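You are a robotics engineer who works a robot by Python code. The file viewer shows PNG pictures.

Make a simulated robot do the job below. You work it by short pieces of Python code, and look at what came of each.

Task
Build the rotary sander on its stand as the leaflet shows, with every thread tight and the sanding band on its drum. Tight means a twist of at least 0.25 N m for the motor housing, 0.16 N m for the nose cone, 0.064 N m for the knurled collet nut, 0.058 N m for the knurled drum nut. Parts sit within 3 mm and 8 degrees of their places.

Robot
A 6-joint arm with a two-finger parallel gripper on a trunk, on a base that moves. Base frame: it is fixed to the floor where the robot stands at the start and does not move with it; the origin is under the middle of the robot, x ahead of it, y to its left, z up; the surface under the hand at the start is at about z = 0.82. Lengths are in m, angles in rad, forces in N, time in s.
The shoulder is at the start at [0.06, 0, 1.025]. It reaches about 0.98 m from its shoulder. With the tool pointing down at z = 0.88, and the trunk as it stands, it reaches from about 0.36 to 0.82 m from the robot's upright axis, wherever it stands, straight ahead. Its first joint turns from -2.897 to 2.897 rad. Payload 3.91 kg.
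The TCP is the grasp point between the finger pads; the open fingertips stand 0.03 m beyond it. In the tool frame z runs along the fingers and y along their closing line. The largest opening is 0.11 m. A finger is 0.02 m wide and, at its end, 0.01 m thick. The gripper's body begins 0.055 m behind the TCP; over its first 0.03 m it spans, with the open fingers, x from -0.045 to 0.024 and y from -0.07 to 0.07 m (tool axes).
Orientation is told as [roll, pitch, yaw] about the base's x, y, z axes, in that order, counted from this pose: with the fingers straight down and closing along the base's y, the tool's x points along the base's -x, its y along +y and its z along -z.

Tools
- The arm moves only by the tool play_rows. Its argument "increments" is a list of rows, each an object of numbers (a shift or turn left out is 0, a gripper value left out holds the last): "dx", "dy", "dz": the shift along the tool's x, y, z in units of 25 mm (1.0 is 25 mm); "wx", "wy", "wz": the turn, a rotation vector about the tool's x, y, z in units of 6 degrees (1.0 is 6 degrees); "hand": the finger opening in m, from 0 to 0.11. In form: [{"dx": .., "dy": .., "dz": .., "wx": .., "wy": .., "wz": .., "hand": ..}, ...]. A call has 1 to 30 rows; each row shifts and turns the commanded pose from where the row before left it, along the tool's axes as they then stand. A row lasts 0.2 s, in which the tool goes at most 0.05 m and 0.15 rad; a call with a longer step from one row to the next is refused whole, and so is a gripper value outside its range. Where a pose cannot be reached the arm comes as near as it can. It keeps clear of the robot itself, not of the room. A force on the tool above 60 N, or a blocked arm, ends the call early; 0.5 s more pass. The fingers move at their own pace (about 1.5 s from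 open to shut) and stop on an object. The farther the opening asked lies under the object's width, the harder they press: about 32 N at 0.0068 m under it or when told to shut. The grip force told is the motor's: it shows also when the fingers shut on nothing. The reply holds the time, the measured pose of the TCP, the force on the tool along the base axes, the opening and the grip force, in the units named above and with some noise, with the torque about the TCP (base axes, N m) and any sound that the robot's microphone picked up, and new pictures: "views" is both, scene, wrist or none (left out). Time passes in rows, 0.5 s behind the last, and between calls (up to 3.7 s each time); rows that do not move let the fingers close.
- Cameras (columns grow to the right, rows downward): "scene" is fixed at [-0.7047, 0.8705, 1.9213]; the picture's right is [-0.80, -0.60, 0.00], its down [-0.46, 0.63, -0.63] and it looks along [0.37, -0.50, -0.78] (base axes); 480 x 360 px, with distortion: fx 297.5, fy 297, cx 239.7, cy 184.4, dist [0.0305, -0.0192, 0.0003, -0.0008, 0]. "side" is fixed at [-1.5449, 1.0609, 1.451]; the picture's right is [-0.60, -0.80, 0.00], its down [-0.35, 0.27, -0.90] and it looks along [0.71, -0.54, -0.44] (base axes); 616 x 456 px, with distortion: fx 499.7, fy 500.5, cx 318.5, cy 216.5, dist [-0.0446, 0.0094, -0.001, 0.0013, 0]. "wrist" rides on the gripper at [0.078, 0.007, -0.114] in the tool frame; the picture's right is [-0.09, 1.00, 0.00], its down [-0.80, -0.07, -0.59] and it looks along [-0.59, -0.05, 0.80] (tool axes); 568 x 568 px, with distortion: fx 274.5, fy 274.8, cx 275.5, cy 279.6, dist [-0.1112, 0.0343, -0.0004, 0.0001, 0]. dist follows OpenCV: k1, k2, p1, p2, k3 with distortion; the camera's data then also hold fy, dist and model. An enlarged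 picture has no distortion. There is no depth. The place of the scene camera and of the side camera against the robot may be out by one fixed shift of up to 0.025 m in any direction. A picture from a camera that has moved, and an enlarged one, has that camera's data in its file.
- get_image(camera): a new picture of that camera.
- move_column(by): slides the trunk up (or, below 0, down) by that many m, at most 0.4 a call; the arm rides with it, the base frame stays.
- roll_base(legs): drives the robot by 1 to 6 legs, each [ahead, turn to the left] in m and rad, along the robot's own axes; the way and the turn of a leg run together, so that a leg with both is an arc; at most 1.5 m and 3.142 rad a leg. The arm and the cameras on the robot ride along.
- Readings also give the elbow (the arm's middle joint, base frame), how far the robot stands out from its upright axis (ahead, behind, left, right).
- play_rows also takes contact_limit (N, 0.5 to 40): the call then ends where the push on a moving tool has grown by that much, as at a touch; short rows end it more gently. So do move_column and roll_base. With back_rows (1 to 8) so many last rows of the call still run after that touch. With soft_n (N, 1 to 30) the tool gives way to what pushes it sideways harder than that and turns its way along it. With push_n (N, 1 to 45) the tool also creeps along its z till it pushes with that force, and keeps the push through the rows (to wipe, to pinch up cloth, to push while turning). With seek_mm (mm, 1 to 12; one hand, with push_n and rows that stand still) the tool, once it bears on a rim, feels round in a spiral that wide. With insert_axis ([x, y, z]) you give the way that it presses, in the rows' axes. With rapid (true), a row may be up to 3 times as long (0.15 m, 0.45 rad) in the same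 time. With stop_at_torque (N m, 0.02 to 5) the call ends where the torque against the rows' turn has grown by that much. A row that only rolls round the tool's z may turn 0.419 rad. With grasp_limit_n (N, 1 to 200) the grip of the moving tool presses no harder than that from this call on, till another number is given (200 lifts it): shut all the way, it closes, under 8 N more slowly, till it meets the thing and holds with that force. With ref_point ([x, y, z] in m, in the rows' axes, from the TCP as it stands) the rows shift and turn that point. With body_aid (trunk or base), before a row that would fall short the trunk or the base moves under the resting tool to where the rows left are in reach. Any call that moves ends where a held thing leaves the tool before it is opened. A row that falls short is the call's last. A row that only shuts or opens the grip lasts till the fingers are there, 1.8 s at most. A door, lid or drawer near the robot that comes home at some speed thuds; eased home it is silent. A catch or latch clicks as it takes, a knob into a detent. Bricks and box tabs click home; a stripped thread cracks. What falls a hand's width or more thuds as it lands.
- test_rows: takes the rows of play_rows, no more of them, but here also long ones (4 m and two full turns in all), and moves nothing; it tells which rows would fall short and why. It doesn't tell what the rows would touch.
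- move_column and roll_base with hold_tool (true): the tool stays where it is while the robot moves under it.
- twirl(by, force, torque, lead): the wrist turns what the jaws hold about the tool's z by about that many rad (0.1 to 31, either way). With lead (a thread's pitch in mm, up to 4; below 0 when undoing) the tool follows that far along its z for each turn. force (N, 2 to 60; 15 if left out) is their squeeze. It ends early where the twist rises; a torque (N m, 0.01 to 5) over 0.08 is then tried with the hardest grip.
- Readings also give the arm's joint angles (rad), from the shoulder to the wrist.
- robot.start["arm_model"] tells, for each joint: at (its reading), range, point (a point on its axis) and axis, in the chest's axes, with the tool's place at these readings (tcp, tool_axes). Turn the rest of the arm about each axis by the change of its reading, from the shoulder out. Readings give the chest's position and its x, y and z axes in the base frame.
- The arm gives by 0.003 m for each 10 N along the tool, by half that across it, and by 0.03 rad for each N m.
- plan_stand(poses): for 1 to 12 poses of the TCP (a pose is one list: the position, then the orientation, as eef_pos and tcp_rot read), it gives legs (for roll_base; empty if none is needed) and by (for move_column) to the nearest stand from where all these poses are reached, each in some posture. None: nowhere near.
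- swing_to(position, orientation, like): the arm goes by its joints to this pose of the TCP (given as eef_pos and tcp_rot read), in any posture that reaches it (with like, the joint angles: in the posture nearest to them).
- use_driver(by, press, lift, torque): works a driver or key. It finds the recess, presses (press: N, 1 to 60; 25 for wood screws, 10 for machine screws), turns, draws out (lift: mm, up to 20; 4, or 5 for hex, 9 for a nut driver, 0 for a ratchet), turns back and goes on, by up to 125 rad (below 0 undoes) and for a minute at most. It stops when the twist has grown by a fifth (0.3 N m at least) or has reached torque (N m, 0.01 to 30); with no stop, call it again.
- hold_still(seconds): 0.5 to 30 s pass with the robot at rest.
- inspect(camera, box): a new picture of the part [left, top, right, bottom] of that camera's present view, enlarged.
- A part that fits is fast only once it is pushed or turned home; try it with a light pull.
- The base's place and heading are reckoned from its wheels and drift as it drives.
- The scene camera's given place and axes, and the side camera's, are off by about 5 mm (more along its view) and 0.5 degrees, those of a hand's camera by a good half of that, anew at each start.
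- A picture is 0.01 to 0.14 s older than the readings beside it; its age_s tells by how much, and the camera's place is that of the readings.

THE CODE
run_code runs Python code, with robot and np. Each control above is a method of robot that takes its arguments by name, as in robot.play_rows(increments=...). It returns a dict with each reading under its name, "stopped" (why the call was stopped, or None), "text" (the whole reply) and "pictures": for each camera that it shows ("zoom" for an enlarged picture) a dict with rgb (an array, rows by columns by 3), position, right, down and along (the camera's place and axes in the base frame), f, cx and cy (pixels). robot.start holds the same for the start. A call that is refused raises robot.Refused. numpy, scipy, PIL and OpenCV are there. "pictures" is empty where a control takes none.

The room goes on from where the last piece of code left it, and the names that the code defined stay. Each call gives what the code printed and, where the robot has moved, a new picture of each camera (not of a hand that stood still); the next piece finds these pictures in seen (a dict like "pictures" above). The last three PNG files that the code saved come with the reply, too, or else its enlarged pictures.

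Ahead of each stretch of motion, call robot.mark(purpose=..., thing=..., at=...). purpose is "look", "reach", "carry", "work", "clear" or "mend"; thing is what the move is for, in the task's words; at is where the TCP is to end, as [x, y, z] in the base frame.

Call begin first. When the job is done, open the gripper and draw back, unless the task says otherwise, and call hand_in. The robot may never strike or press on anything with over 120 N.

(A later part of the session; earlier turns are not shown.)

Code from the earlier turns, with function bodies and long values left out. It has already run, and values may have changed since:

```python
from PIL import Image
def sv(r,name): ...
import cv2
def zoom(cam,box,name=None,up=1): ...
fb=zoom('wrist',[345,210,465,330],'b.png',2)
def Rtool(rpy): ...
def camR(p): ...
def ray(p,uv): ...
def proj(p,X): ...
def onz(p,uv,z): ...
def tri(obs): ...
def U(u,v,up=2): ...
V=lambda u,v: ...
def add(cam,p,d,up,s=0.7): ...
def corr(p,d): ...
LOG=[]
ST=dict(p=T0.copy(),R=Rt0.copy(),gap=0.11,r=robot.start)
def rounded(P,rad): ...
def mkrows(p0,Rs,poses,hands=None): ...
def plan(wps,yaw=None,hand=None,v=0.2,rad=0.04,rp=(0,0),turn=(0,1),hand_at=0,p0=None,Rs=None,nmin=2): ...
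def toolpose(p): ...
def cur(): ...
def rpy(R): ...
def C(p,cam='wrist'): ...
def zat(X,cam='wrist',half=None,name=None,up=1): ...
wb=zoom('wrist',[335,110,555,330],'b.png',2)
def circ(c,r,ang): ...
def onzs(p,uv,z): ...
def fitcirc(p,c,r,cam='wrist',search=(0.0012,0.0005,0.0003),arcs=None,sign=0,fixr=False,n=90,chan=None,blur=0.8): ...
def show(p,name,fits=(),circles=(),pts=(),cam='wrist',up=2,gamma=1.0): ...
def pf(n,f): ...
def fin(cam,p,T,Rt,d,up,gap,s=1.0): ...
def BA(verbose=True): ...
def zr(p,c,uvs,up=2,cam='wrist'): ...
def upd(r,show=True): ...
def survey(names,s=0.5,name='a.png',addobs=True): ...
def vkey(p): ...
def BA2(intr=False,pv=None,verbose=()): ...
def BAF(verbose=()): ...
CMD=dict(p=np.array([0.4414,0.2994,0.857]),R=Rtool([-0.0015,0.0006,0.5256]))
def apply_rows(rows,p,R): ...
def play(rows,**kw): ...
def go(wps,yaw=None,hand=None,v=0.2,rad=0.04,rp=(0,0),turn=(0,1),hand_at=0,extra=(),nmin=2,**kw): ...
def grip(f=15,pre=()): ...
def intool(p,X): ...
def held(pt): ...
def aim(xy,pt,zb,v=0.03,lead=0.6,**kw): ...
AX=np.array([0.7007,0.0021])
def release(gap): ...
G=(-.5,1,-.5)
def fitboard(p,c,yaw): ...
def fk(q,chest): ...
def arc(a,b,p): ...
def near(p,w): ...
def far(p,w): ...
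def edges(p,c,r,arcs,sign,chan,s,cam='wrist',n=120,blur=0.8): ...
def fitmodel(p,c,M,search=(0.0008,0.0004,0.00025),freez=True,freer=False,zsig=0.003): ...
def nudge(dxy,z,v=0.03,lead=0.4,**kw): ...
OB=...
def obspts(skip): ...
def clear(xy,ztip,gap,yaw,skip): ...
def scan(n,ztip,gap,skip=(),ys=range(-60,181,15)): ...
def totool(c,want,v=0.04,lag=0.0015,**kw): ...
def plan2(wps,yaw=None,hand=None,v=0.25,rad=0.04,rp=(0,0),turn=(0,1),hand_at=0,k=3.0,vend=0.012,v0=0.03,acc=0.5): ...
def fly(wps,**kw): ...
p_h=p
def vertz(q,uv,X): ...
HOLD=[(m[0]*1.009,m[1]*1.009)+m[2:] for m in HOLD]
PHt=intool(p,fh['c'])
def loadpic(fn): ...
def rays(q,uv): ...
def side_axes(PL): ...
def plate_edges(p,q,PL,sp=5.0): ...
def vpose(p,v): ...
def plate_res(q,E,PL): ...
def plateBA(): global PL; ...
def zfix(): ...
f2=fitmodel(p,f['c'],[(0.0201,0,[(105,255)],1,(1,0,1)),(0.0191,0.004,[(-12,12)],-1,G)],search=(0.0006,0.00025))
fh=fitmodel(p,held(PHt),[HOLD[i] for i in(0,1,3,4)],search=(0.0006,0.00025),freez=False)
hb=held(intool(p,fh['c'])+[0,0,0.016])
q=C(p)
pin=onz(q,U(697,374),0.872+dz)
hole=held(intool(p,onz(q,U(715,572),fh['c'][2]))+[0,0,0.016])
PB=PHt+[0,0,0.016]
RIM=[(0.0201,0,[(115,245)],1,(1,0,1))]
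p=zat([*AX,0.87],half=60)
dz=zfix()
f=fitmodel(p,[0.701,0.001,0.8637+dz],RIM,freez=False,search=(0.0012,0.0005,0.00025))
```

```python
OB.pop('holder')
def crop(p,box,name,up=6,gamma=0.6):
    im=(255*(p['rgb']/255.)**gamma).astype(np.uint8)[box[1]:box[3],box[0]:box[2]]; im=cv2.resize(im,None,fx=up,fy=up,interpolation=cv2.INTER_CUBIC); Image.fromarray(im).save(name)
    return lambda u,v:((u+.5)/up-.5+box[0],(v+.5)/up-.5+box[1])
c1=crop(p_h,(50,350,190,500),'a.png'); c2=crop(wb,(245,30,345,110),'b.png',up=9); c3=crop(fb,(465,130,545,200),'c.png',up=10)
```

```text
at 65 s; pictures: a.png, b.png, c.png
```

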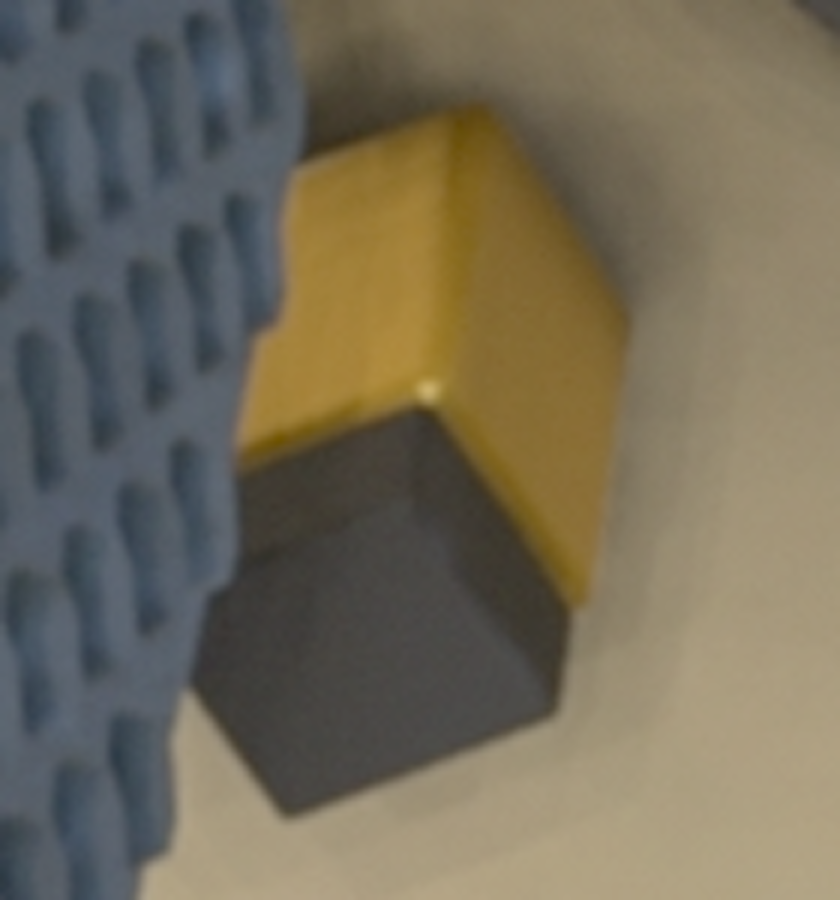

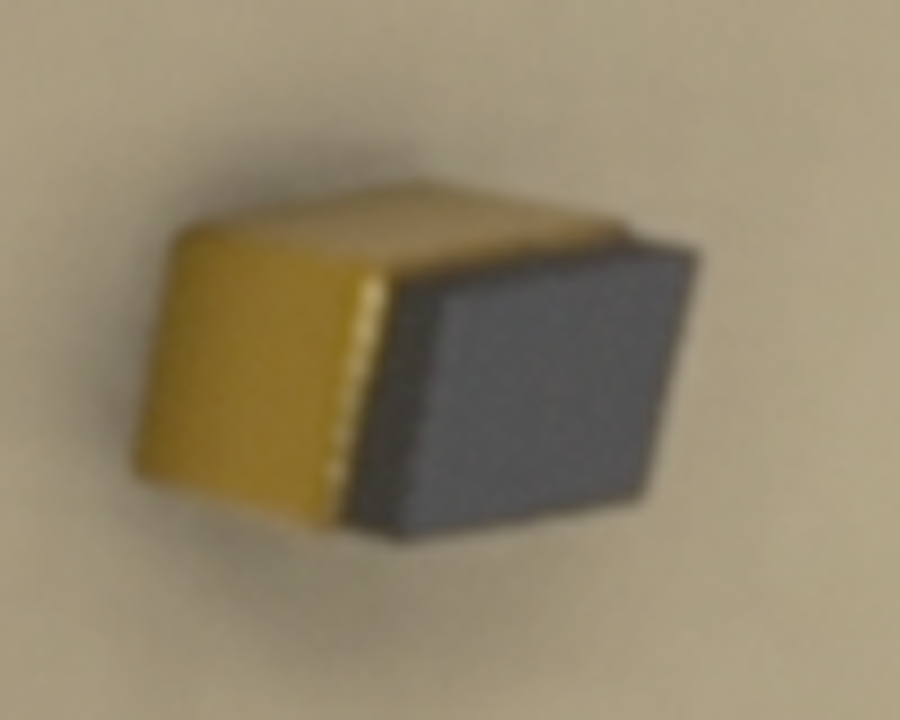

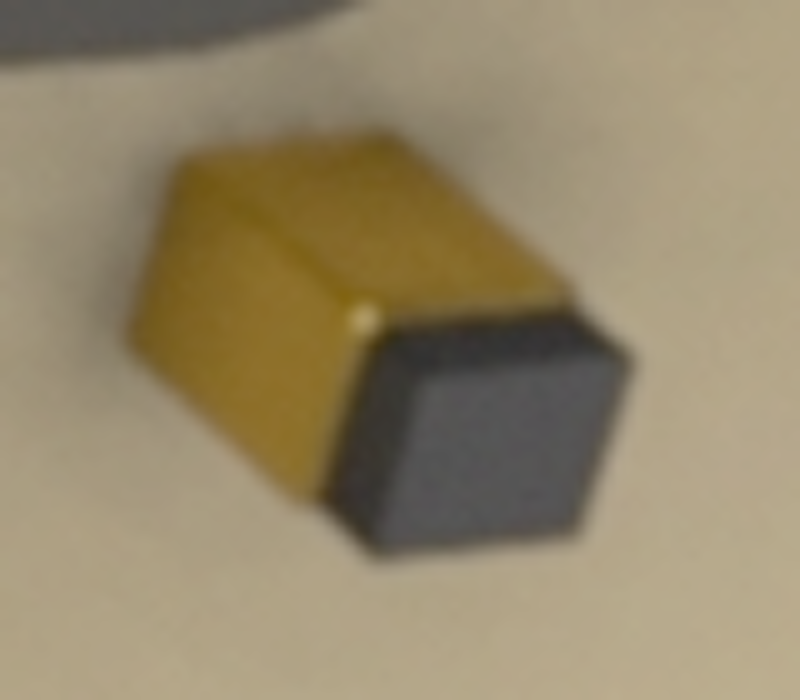

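```python
def quad(p,cf,uvs,z):
    X=[onz(C(p),cf(*uv),z) for uv in uvs]; print('centre',np.mean(X,0),[('%.2f mm %.1f deg'%(1000*np.linalg.norm(X[i]-X[i-1]),np.degrees(np.arctan2(*(X[i]-X[i-1])[1::-1])))) for i in range(len(X))]); return X
quad(p_h,c1,[(412,500),(558,713),(287,820),(150,615)],0.843)
quad(p_h,c1,[(300,160),(480,98),(636,318)],0.827)
quad(wb,c2,[(445,297),(700,249),(645,497),(403,544)],0.843)
quad(fb,c3,[(420,378),(635,358),(580,540),(373,562)],0.843)
quad(fb,c3,[(125,340),(180,148),(395,125)],0.827)
scan('brush1',0.837,0.018,ys=range(-70,200,10)); scan('brush2',0.837,0.018,ys=range(-70,200,10))
```

```text
centre [0.4695 0.5361 0.843 ] ['6.78 mm -175.6 deg', '6.49 mm 92.4 deg', '6.97 mm 2.6 deg', '6.28 mm -89.4 deg']
centre [0.4676 0.535  0.827 ] ['8.85 mm -53.8 deg', '4.68 mm 178.7 deg', '7.05 mm 94.5 deg']
centre [0.3335 0.3832 0.843 ] ['6.67 mm -143.3 deg', '7.17 mm 124.5 deg', '6.59 mm 34.8 deg', '6.96 mm -54.9 deg']
centre [0.4703 0.538  0.843 ] ['7.10 mm -175.0 deg', '6.87 mm 91.1 deg', '6.97 mm 3.3 deg', '6.65 mm -87.9 deg']
centre [0.4692 0.5373 0.827 ] ['10.25 mm -41.0 deg', '7.50 mm -177.4 deg', '7.07 mm 91.9 deg']
brush1 -70:0mandre -60:1mandre -50:1mandre -40:1mandre -30:0mandre -20:0mandre -10:1mandre 0:5mandre 10:7mandre 20:9mandre 30:11mandre 40:13mandre 50:11mandre 60:9mandre 70:7mandre 80:4mandre 90:1mandre 100:0mandre 110:0mandre 120:1mandre 130:1mandre 140:1mandre 150:0mandre 160:0mandre 170:1mandre 180:5mandre 190:7mandre
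brush2 -70:22housin -60:16housin -50:4housin -40:0housin -30:0housin -20:0housin -10:0housin 0:0housin 10:0housin 20:0housin 30:10housin 40:21housin 50:23housin 60:22housin 70:22housin 80:22housin 90:22housin 100:22housin 110:22housin 120:16housin 130:4housin 140:0housin 150:0housin 160:0housin 170:0housin 180:0housin 190:0housin
at 65 s; pictures: none, as the robot has not moved
```

```python
def resync():
    e=np.array(ST['r']['eef_pos'])+[0.0011,0.0017,-0.0004]; CMD['p'][2]=0.5*(ST['p'][2]+e[2])-0.0008
robot.mark(purpose='clear',thing='brush holder',at=[0.7005,0.001,0.94])
release(0.045); resync()
bx,by=0.3335,0.3834
robot.mark(purpose='reach',thing='first carbon brush',at=[bx,by,0.8665])
r=fly([[CMD['p'][0],CMD['p'][1],0.955],[bx,by,0.955],[bx,by,0.882]],yaw=np.radians(35),hand=0.018,hand_at=0.1,turn=(0.08,0.85),rad=0.05)
pb1=zat([bx,by,0.84]); c1=crop(pb1,(184,184,384,384),'a.png',up=5)
```

```text
t 65.6 TCP [0.7013 0.0008 0.9003] rpy [0.005  0.     1.1045] | eef [0.7002, -0.0007, 0.9021] F [-0.3, 0.0, 0.8] T [-0.02, 0.0, -0.03] gap 0.045 grip 0.0 stop None
  >> mean force: [-0.44, 0.0, 1.01]
   err mm [ 1.1069 -0.367  -0.4161] cmd rpy [0.     0.     1.1015]
18 rows
t 69.6 TCP [0.3334 0.3824 0.8836] rpy [ 0.0029 -0.0006  0.6154] | eef [0.3319, 0.3794, 0.8846] F [-0.3, 0.3, 0.5] T [0.01, 0.01, 0.01] gap 0.0183 grip 0.0 stop None
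   err mm [-0.0748 -0.9821  1.6255] cmd rpy [0.     0.     0.6109]
at 70 s; pictures: scene, wrist, side, a.png
```

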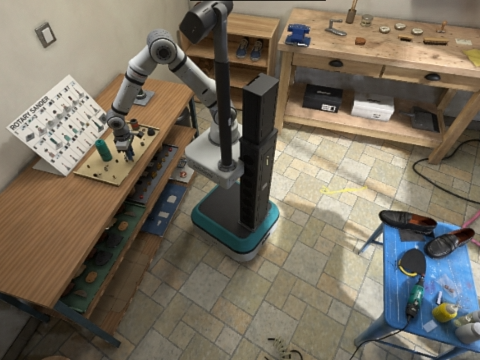

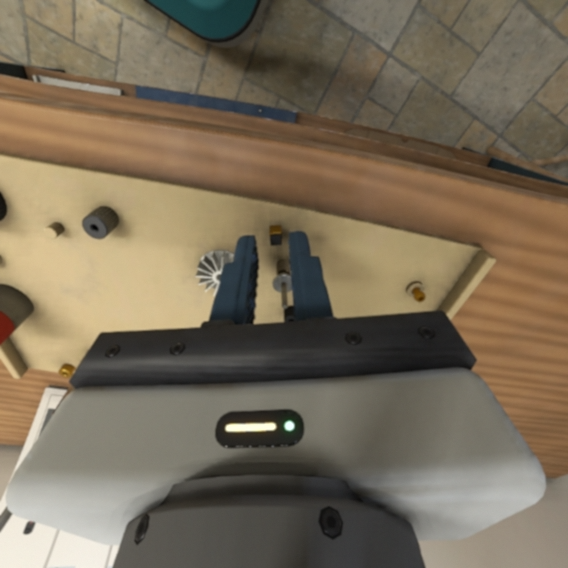

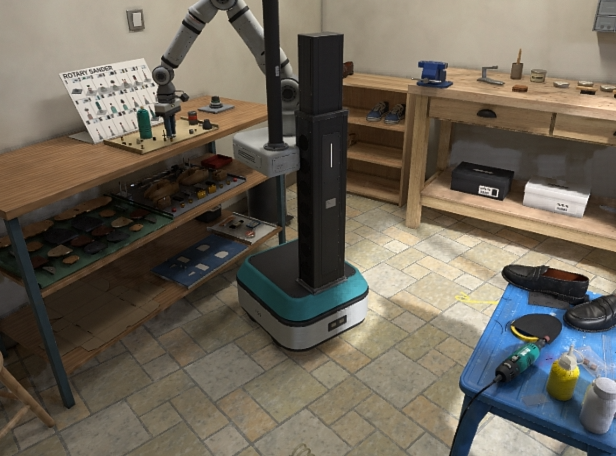

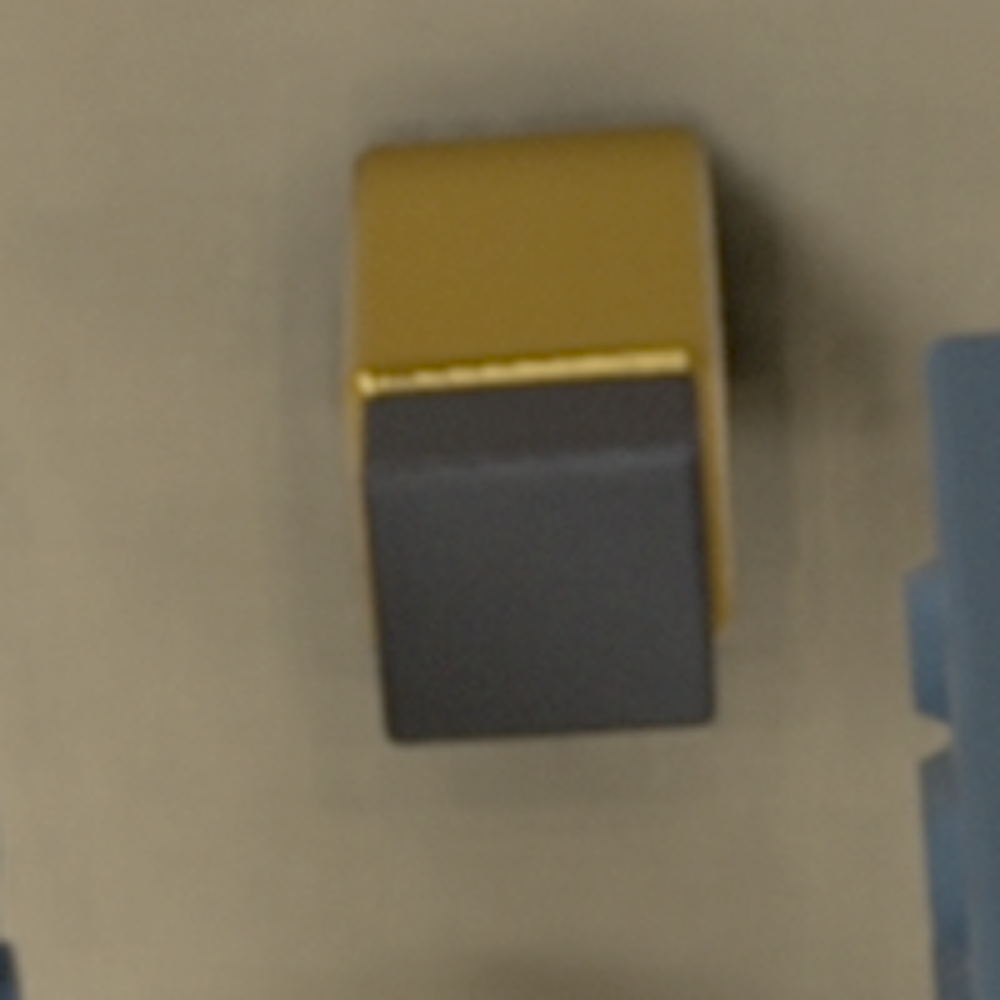

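```python
X=quad(pb1,c1,[(366,468),(697,450),(717,724),(386,747)],0.8428)
quad(pb1,c1,[(347,378),(718,352),(737,630)],0.839)
quad(pb1,c1,[(353,148),(708,127)],0.827)
q=C(pb1); m=(X[0]+X[1])/2; print('black base z',vertz(q,c1(530,385),m))
print(intool(pb1,np.mean(X,0)))
```

```text
centre [0.3335 0.3844 0.8428] ['6.85 mm -146.9 deg', '7.12 mm 123.4 deg', '6.72 mm 34.5 deg', '7.29 mm -55.5 deg']
centre [0.3315 0.3848 0.839 ] ['10.64 mm -95.8 deg', '8.12 mm 124.4 deg', '6.87 mm 34.4 deg']
centre [0.3307 0.3825 0.827 ] ['8.19 mm -56.3 deg', '8.19 mm 123.7 deg']
black base z 0.8393587934260236
[-0.0012  0.0014  0.0408]
at 70 s; pictures: none, as the robot has not moved
```

```python
cb=np.mean(X,0); cb[2]+=zfix()
r=totool(cb,[0,0,0.0238],lag=0.0015,yaw=np.radians(34.2))
r=grip(10)
pb1=zat(held([0,0,0.027])); c1=crop(pb1,(184,184,384,384),'a.png',up=5); zat(held([0,0,0.025]),'side',half=16,name='b.png',up=2);
```

```text
move mm [  0.1036   1.9002 -17.3129]
t 70.6 TCP [0.333  0.3851 0.866 ] rpy [ 0.0031 -0.0022  0.6015] | eef [0.3329, 0.3822, 0.8663] F [0.3, 0.1, 0.8] T [0.01, -0.02, 0.02] gap 0.0183 grip 0.0 stop None
   err mm [-0.5931 -0.1931  1.1414] cmd rpy [0.     0.     0.5969]
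t 71.8 TCP [0.3329 0.3849 0.8661] rpy [0.0013 0.0012 0.6019] | eef [0.3343, 0.3838, 0.8659] F [0.0, 0.1, -0.3] T [-0.01, 0.0, 0.02] gap 0.0074 grip 15.6 stop None
  >> mean force: [-0.15, 0.03, 0.18]
   err mm [-0.7166 -0.3618  1.2826] cmd rpy [0.     0.     0.5969]
at 72 s; pictures: scene, wrist, side, a.png, b.png
```

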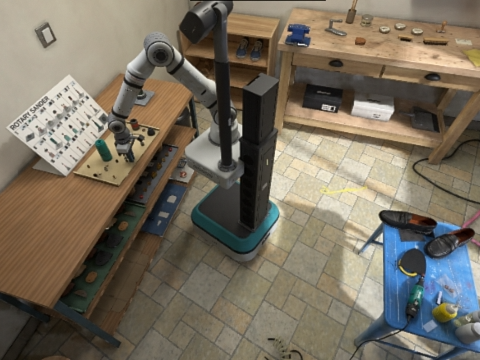

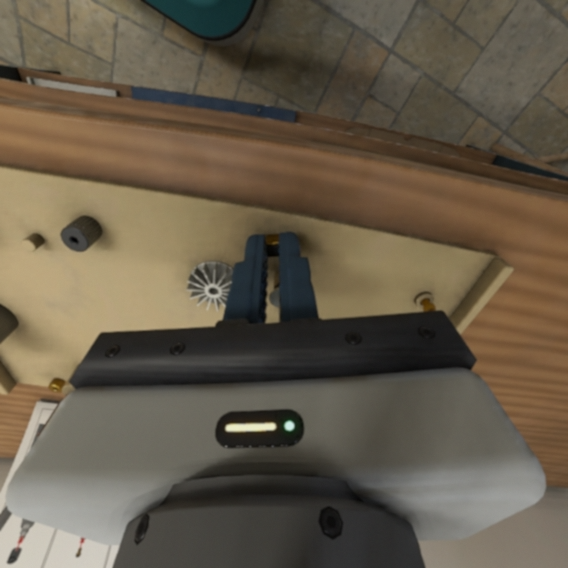

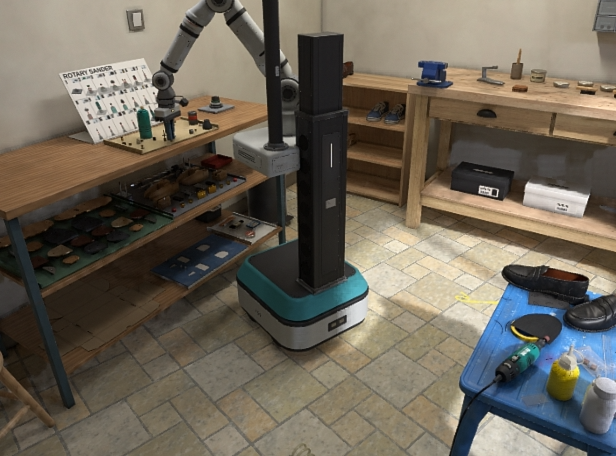

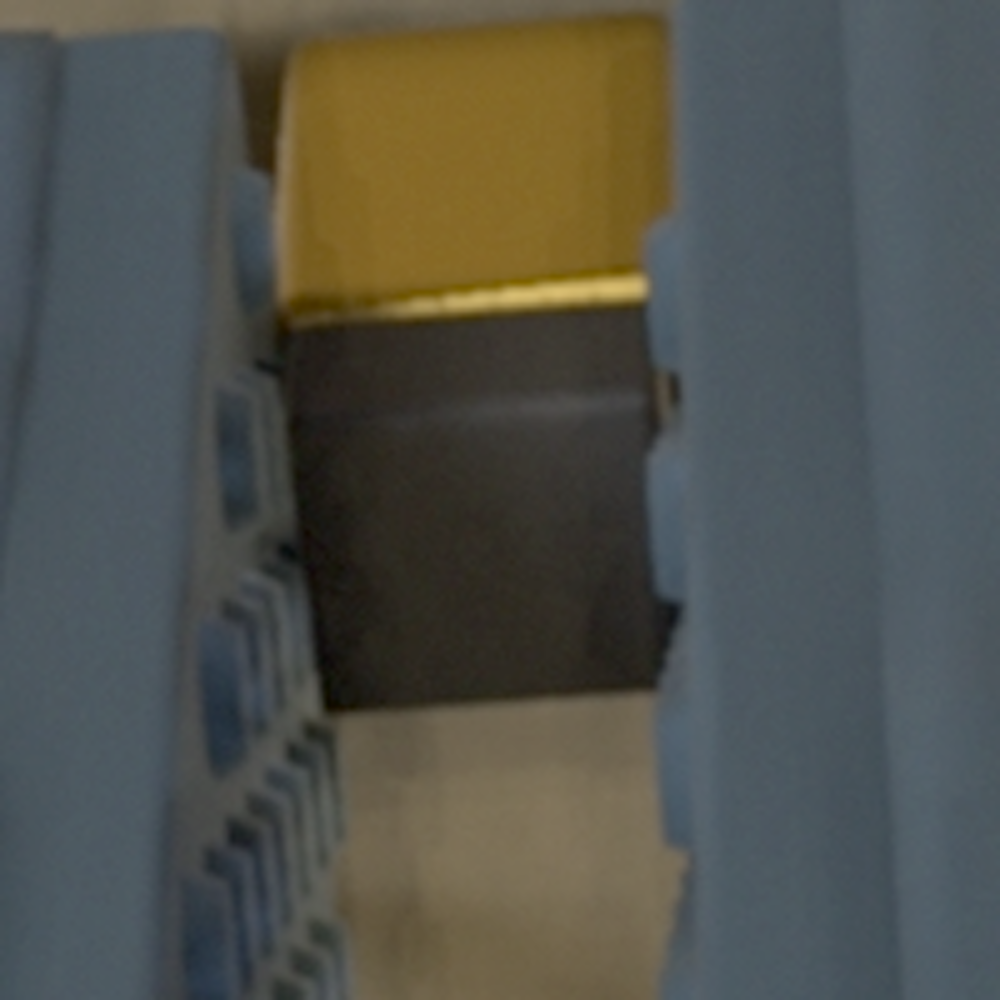

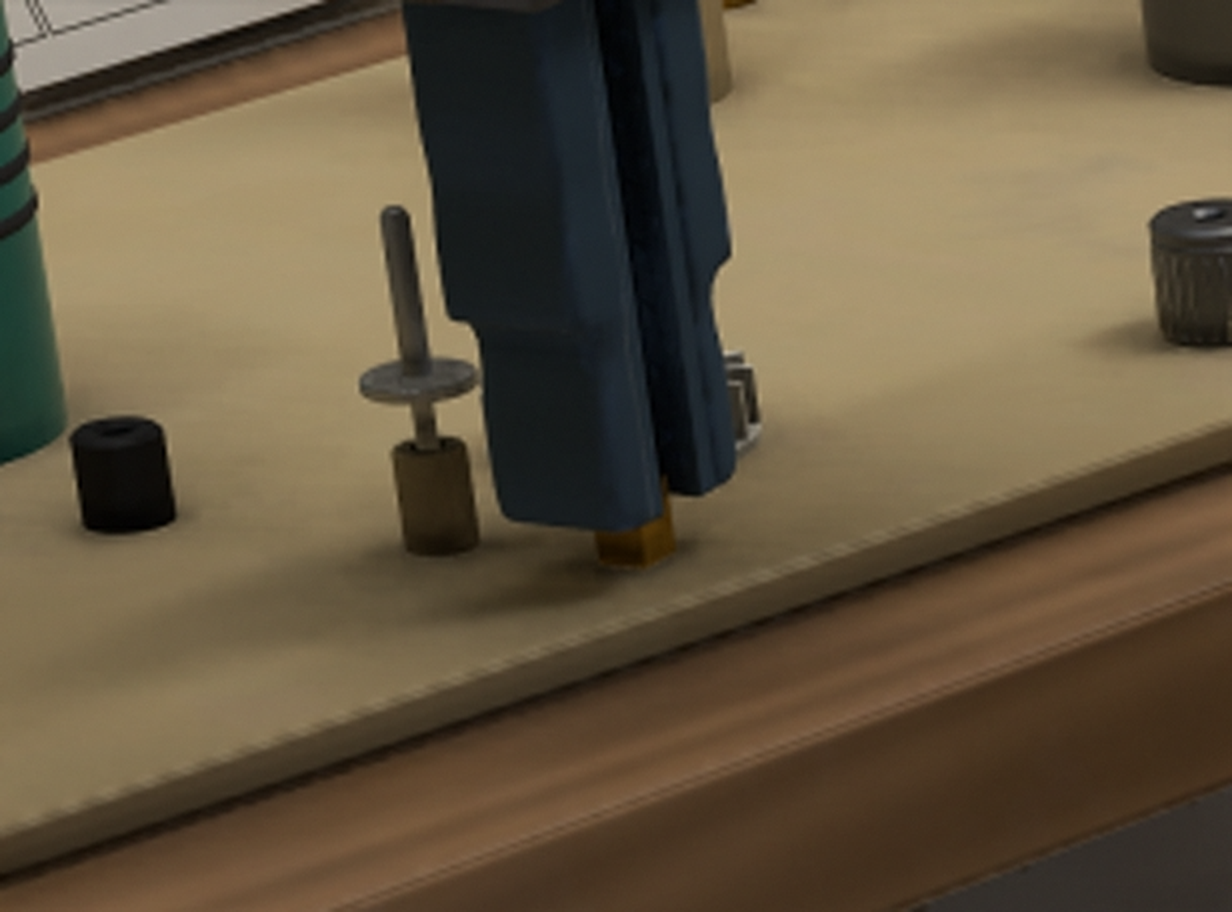

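```python
q=C(pb1); zt=0.8428+zfix()
a_,b_,c_=[intool(pb1,onz(q,c1(*uv),z)) for uv,z in[((470,408),zt),((508,703),zt),((480,30),zt-0.0158)]]; print(a_,b_,c_)
PB=np.array([(a_[0]+b_[0])/2,0,a_[2]+0.0158]); print(PB)
AX=np.array([0.7008,0.0014]); SL=np.radians(110.4); us=np.array([np.cos(SL),np.sin(SL)])
tg=AX+us*0.0116+us*PB[0]+[-0.0008,0.0006]
robot.mark(purpose='carry',thing='first carbon brush',at=[*tg,0.914])
r=fly([[CMD['p'][0],CMD['p'][1],0.965],[*tg,0.965],[*tg,0.927]],yaw=SL,turn=(0.1,0.9),rad=0.05)
p=zat([*AX,0.884],half=50); show(p,'a.png',gamma=0.5); zat([*AX,0.885],'side',half=16,name='b.png',up=2);
```

```text
[ 0.0047 -0.0001  0.023 ] [-0.0021  0.      0.023 ] [0.0047 0.     0.0388]
[0.0013 0.     0.0388]
18 rows
t 75.9 TCP [0.6978 0.0136 0.9312] rpy [ 0.0015 -0.0017  1.9294] | eef [0.6963, 0.0127, 0.9311] F [-0.3, -0.4, -0.2] T [-0.03, 0.01, 0.0] gap 0.0074 grip 15.7 stop None
   err mm [ 2.322  -0.4775  4.2258] cmd rpy [0.     0.     1.9268]
at 76 s; pictures: scene, wrist, side, a.png, b.png
```

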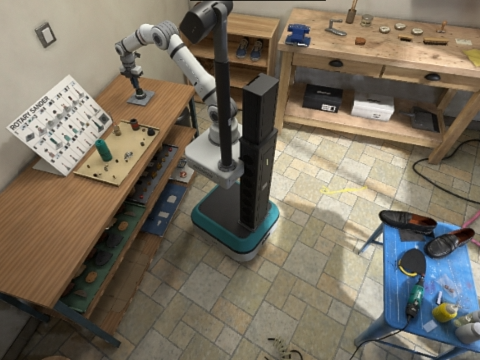

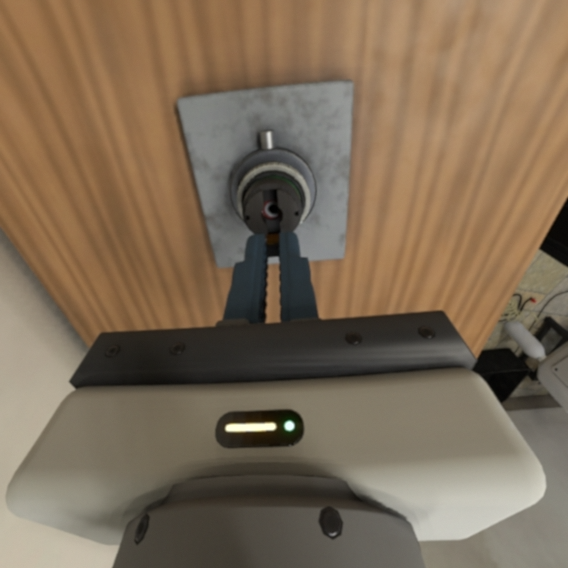

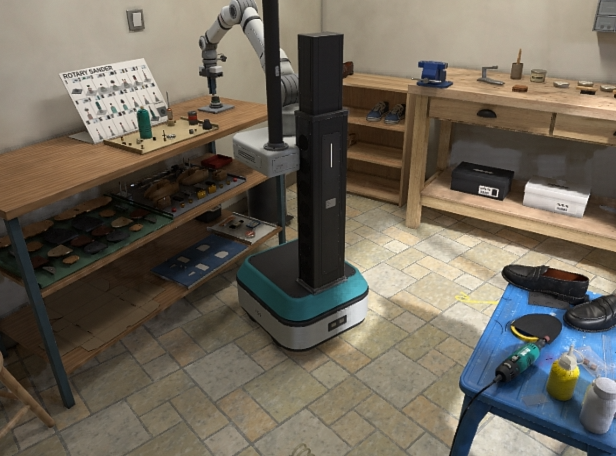

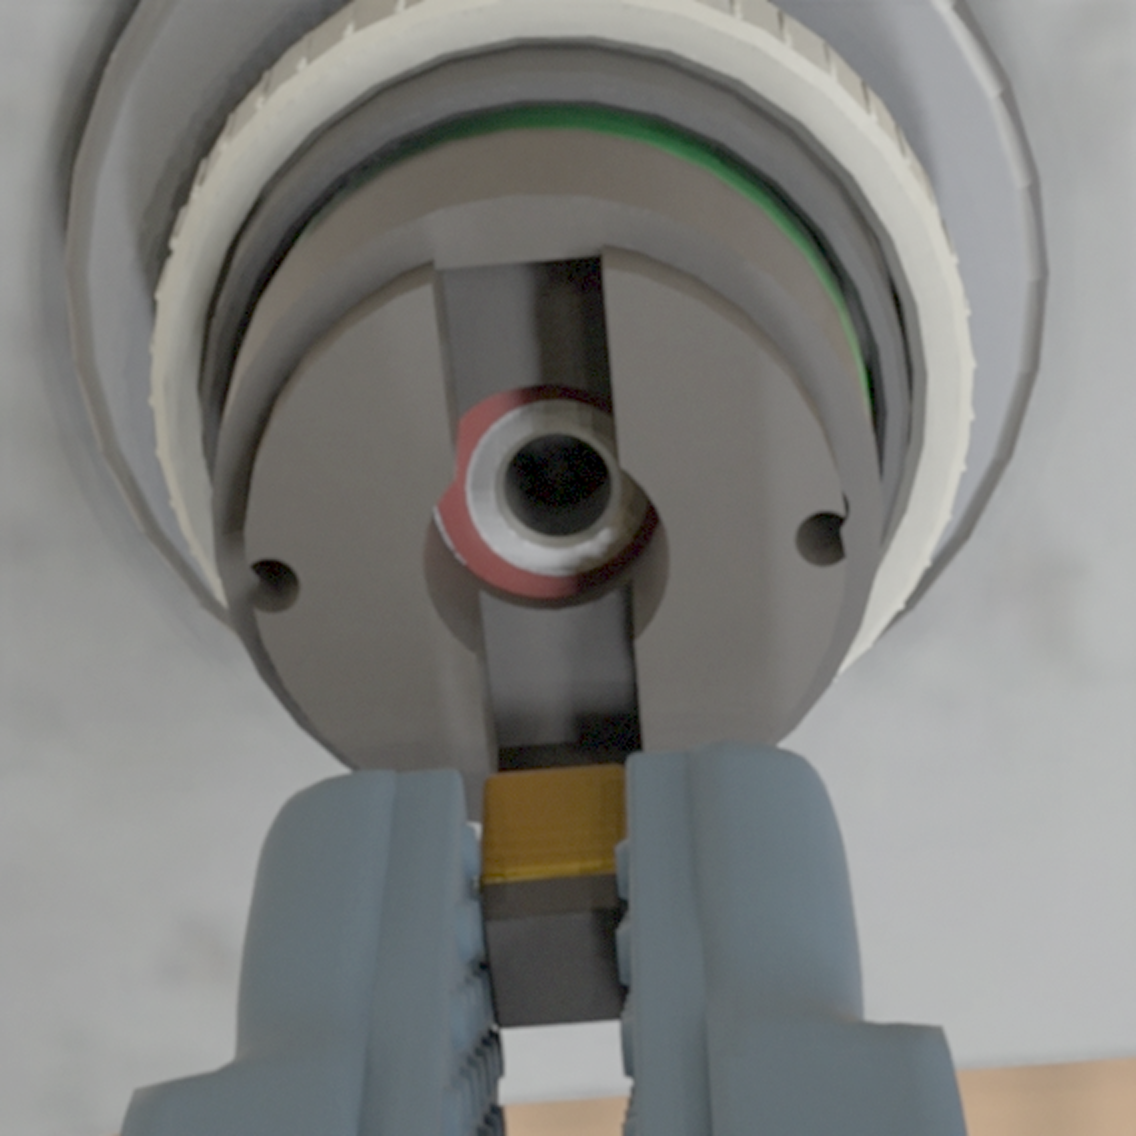

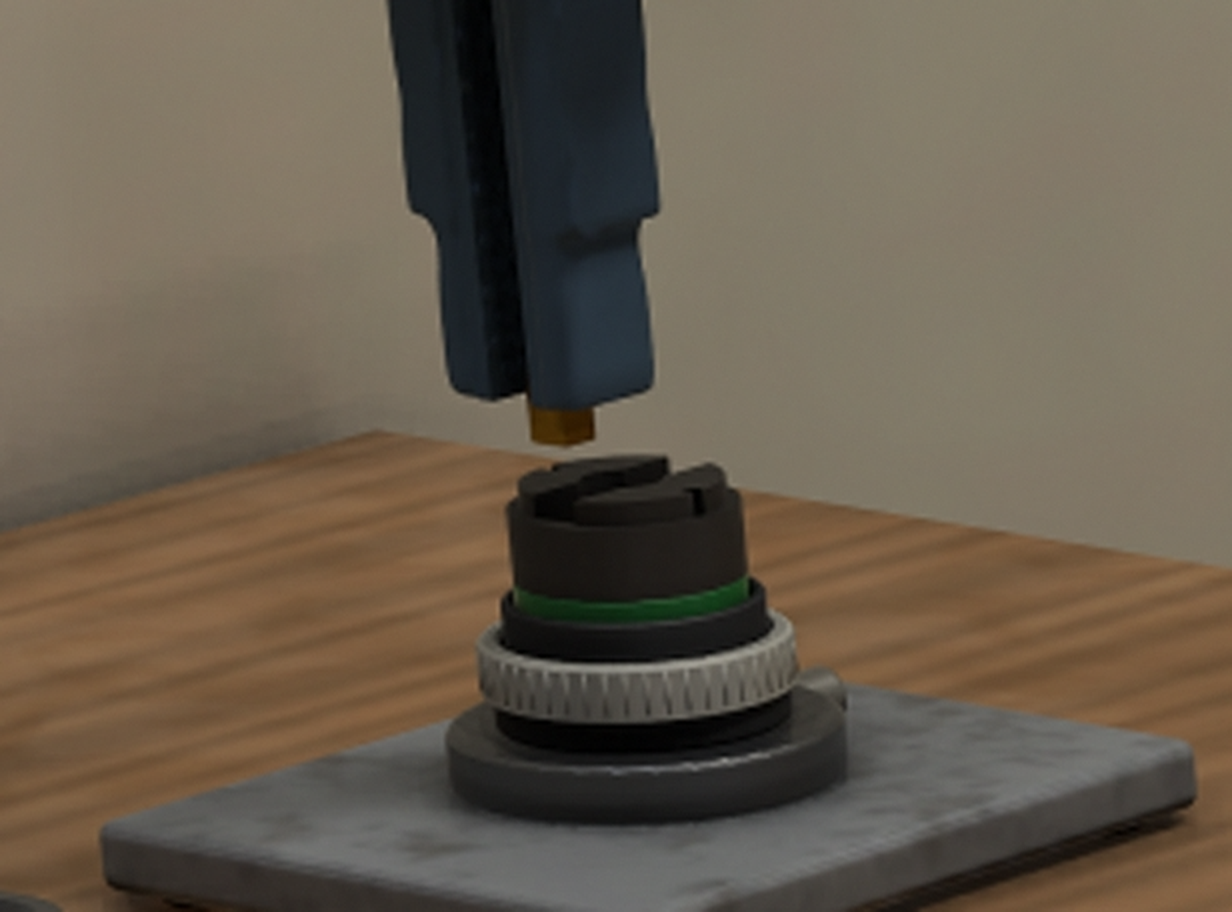

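```python
def holderpose(p,c0,show_=True):
    """centre of the holder's top from its two pin holes (31.5 mm apart)"""
    un=np.array([us[1],-us[0],0]); H=[]
    for s in(1,-1):
        a0=np.degrees(np.arctan2(-s*un[1],-s*un[0])); f=fitcirc(p,c0+s*un*0.01575,0.00177,sign=1,arcs=[(a0-110,a0+110)],search=(0.0008,0.0003),fixr=True); H.append(f)
    q=C(p); L=np.linalg.norm(H[0]['c']-H[1]['c']); m=(H[0]['c']+H[1]['c'])/2; c=q['position']+(m-q['position'])*0.0315/L
    print('holes',L,[round(h['frac'],2) for h in H],'centre',c,'at given z',m,'dir',np.degrees(np.arctan2(*(H[0]['c']-H[1]['c'])[1::-1]))); return c,m,H
q=C(p); zt=0.8837+zfix(); print(zfix()); c0=(onz(q,U(273,585),zt)+onz(q,U(824,538),zt))/2
c,m,H=holderpose(p,c0)
for uv in[(433,277),(458,480),(603,266),(620,467),(478,655),(487,760),(635,640),(642,750)]: x=onz(q,U(*uv),c[2])-c; print(np.round(1000*np.array([x[:2]@us,x[:2]@[us[1],-us[0]]]),2),end=' ')
print(); print('brush near bottom edge',intool(p,onz(q,U(555,768),held(PB)[2])))
pk=c[:2]+us*0.0116; print('offset',pk-held(PB)[:2],held(PB))
show(p,'a.png',H,gamma=0.5,up=1);
```

```text
0.00026292442002973093
holes 0.031752807958038365 [np.float64(1.0), np.float64(1.0)] centre [0.7023 0.0004 0.8853] at given z [0.7022 0.0009 0.884 ] dir 20.513248611995046
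[-16.47   4.43] [-5.21  4.38] [-16.26  -4.58] [-5.16 -4.58] [5.28 4.41] [11.94  4.61] [ 5.15 -4.6 ] [12.1  -4.47] 
brush near bottom edge [0.0049 0.0001 0.0388]
offset [ 0.0001 -0.0012] [0.6982 0.0124 0.8924]
at 76 s; pictures: a.png
```

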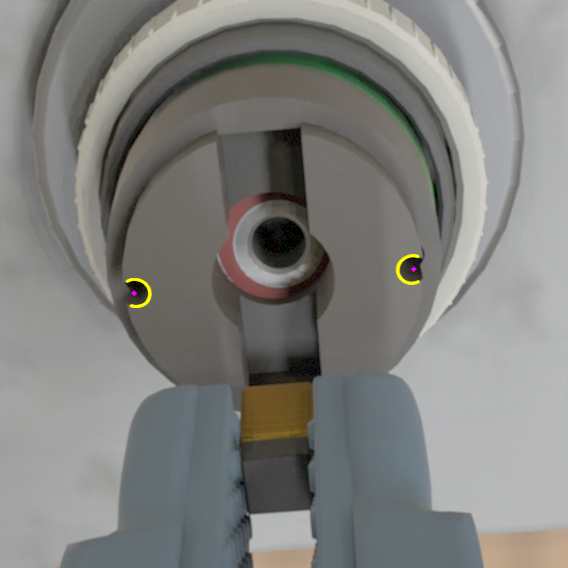

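```python
r=nudge([0.0005,-0.0010],CMD['p'][2]-0.0035,v=0.008)
p=zat([*AX,0.884],half=50); zt=0.8840+zfix(); c,m,H=holderpose(p,np.r_[m[:2],zt]); pk=(c[:2]+m[:2])/2+us*0.0115; print('offset',pk-held(PB)[:2],held(PB),zfix()); show(p,'a.png',H,gamma=0.5);
```

```text
t 77.1 TCP [0.6975 0.0132 0.9249] rpy [ 0.0036 -0.0017  1.9291] | eef [0.6961, 0.0119, 0.9268] F [-0.2, -0.3, -0.1] T [-0.02, 0.03, -0.02] gap 0.0074 grip 15.9 stop None
   err mm [1.524  0.1389 1.4073] cmd rpy [0.     0.     1.9268]
holes 0.03160972079078079 [np.float64(1.0), np.float64(1.0)] centre [0.7023 0.0005 0.8838] at given z [0.7023 0.0007 0.8833] dir 20.419668058753867
offset [ 0.0005 -0.0006] [0.6978 0.012  0.8861] -0.0007463431560574829
at 77 s; pictures: scene, wrist, side, a.png
```

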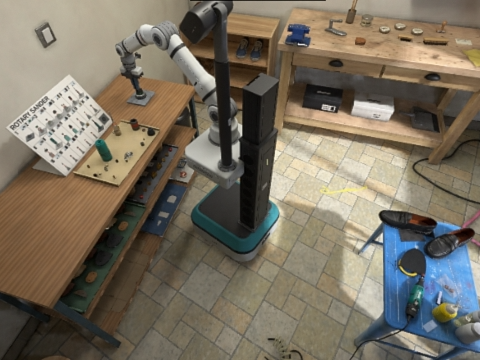

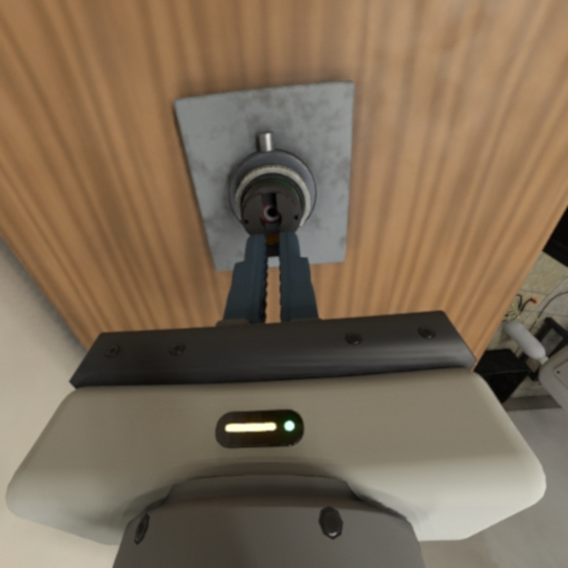

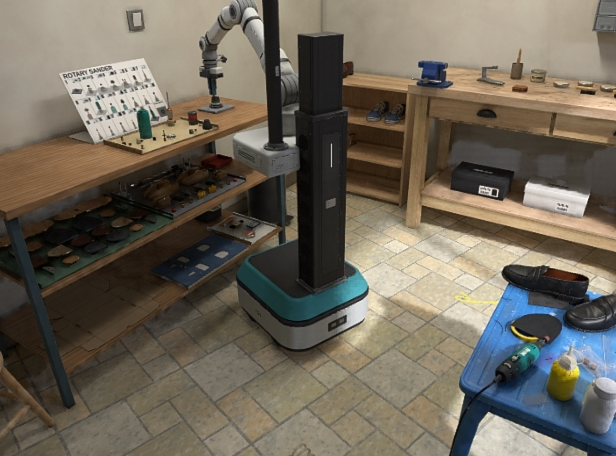

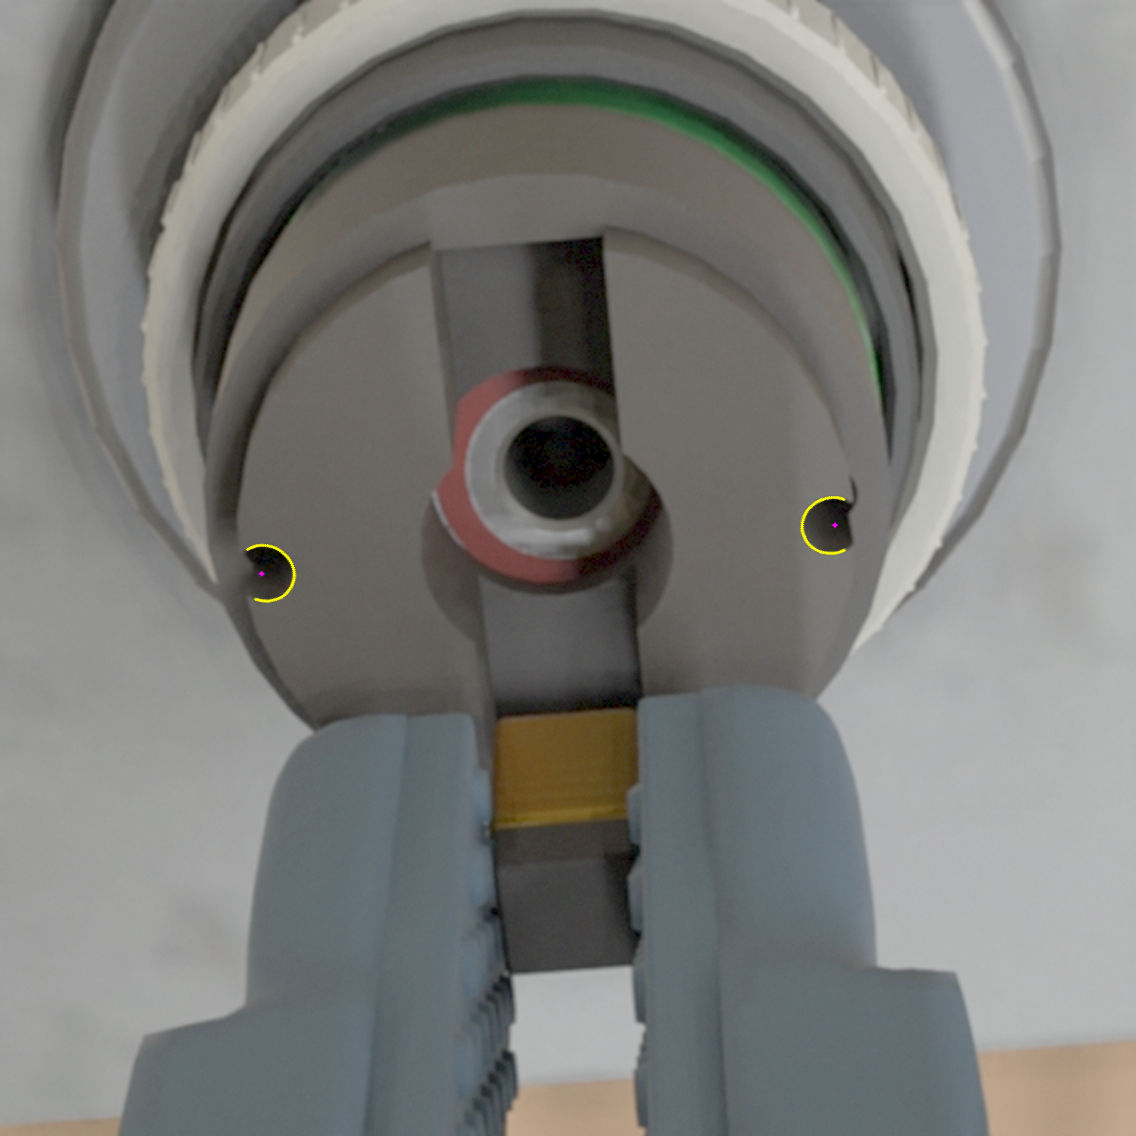

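```python
r=nudge([0.0004,-0.0006],CMD['p'][2]-0.014,v=0.010,lead=0.08,contact_limit=3)
p=zat([*AX,0.884],half=50); zt=0.8840+zfix(); c,m,H=holderpose(p,np.r_[m[:2],zt]); pk=(c[:2]+m[:2])/2+us*0.0115; print('offset',pk-held(PB)[:2],held(PB),zfix()); show(p,'a.png',H,gamma=0.5,up=1); zat([*AX,0.885],'side',half=16,name='b.png',up=2);
```

```text
t 78.8 TCP [0.6986 0.0139 0.923 ] rpy [ 0.0035 -0.0024  1.9294] | eef [0.698, 0.0123, 0.9227] F [0.4, 0.0, 1.2] T [-0.01, 0.0, 0.02] gap 0.0074 grip 15.6 stop stopped in row 6: the force on the tool changed by as much as was asked; the commanded pose now lies on the row's line, as far along as the tool got
  >> stopped in row 6: the force on the tool changed by as much as was asked; the commanded pose now lies on the row's line, as far along as the tool got
   err mm [2.1761 1.4062 0.    ] cmd rpy [0.     0.     1.9268]
holes 0.031735737061862966 [np.float64(0.88), np.float64(0.58)] centre [0.702  0.0006 0.8855] at given z [0.7018 0.0011 0.8843] dir 20.108187696611303
offset [-0.001  -0.0011] [0.6989 0.0127 0.8842] 0.00033047934395696865
at 79 s; pictures: scene, wrist, side, a.png, b.png
```

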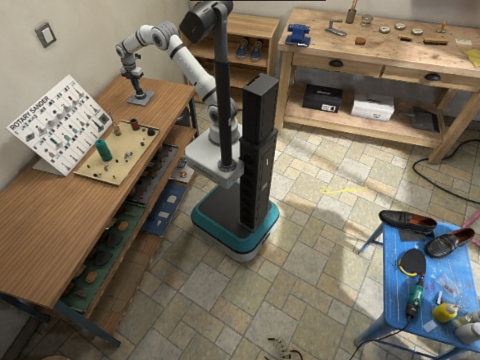

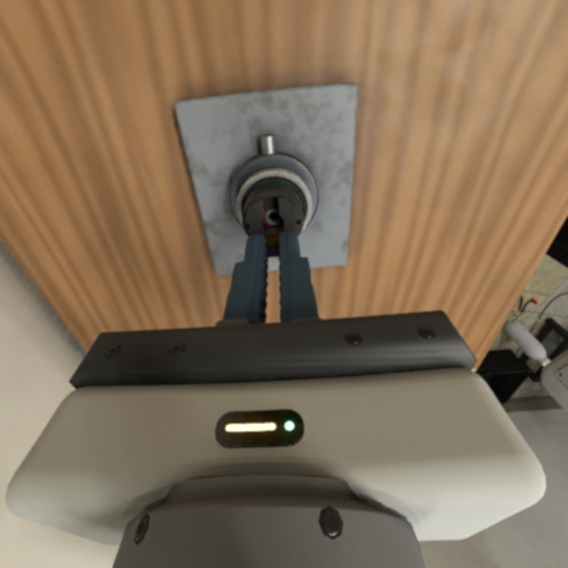

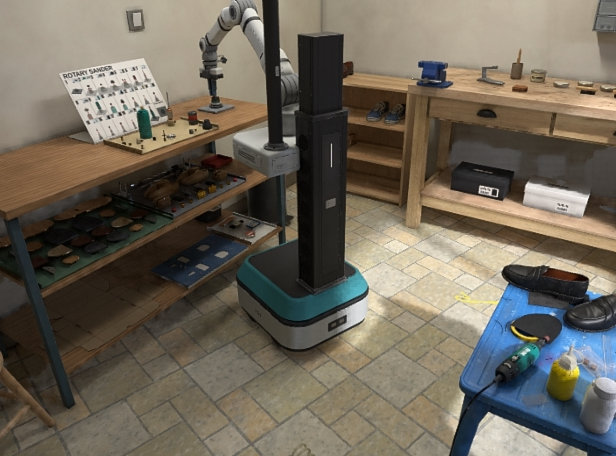

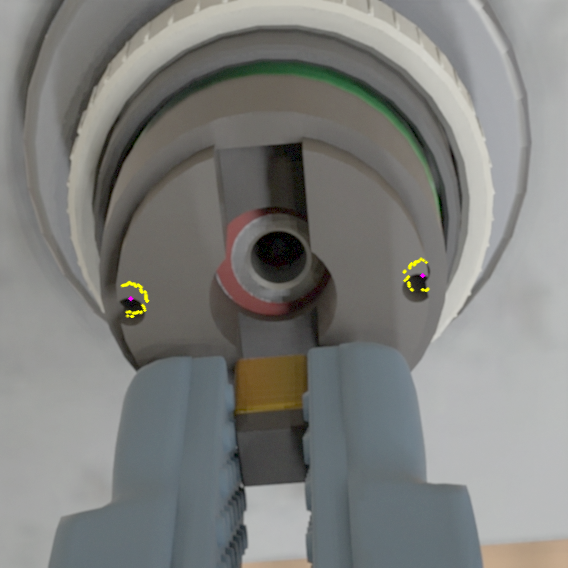

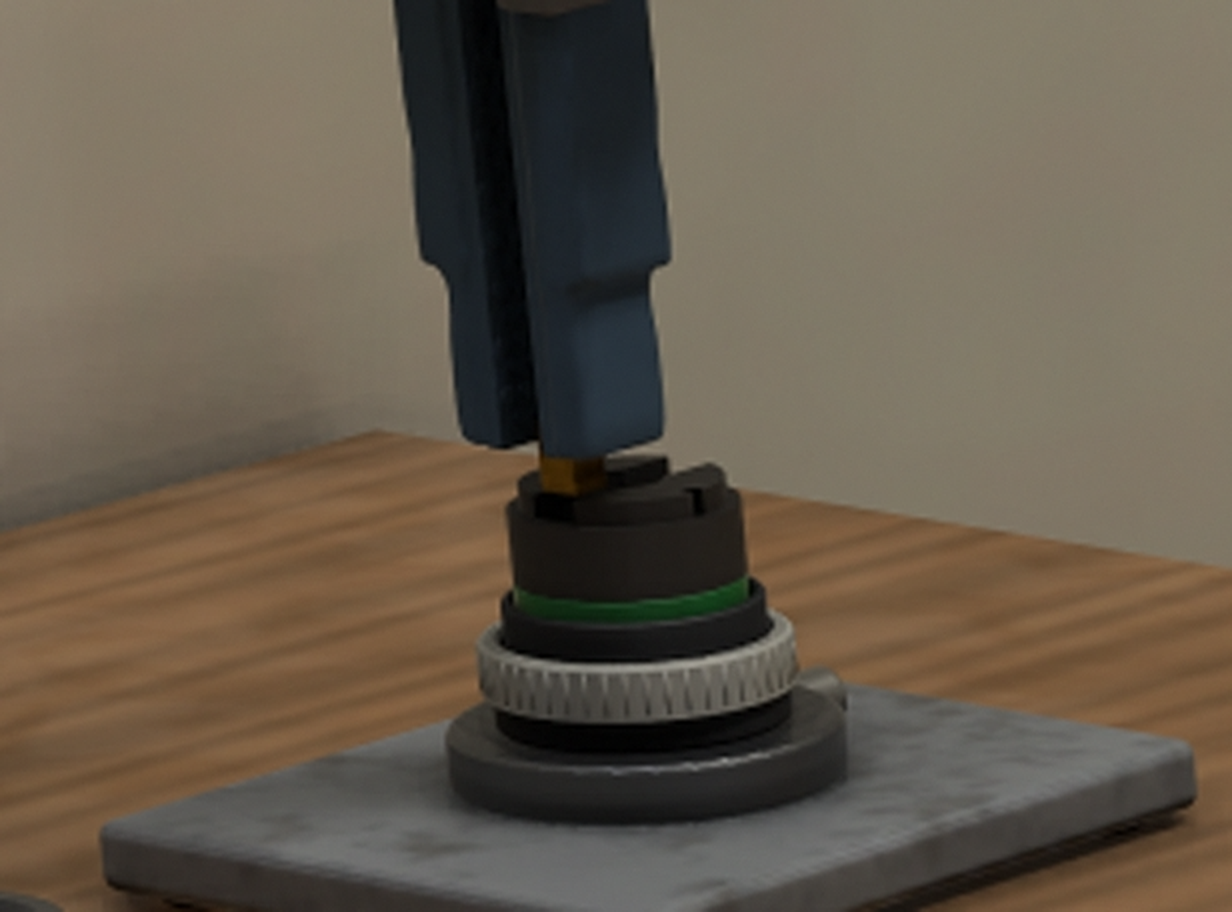

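```python
q=C(p); zt=held(PB)[2]; c0=(onz(q,(133,308),zt)+onz(q,(419,287),zt))/2
c,m,H=holderpose(p,c0); pk=m[:2]+us*0.0115; d=pk-held(PB)[:2]; print('offset',d,'radial',d@us,'tang',d@[us[1],-us[0]]); show(p,'a.png',H,gamma=0.5)
print('brush near bottom edge',intool(p,onz(q,(272,358),held(PB)[2])))
for l in LOG[-4:]: print(l['eef_pos'],l['tcp_rot'],l['joint angles'])
```

```text
holes 0.03178241160061949 [np.float64(1.0), np.float64(1.0)] centre [0.7019 0.0022 0.8855] at given z [0.7017 0.0028 0.8842] dir 20.481818733270813
offset [-0.0011  0.0008] radial 0.0011808695200322596 tang -0.0007807343277489548
brush near bottom edge [0.0046 0.0001 0.0388]
[0.3343, 0.3838, 0.8659] [0.002, 0.0, 0.603] [-0.951, 0.515, 0.0, 2.025, 0.003, 0.602, 0.346]
[0.6963, 0.0127, 0.9311] [0.004, 0.0, 1.93] [-0.019, 0.747, 0.0, 1.361, 0.0, 1.035, -1.909]
[0.6961, 0.0119, 0.9268] [0.004, 0.0, 1.93] [-0.019, 0.75, 0.0, 1.367, 0.0, 1.026, -1.911]
[0.698, 0.0123, 0.9227] [0.003, 0.0, 1.929] [-0.017, 0.759, 0.0, 1.363, 0.0, 1.021, -1.911]
at 79 s; pictures: a.png
```

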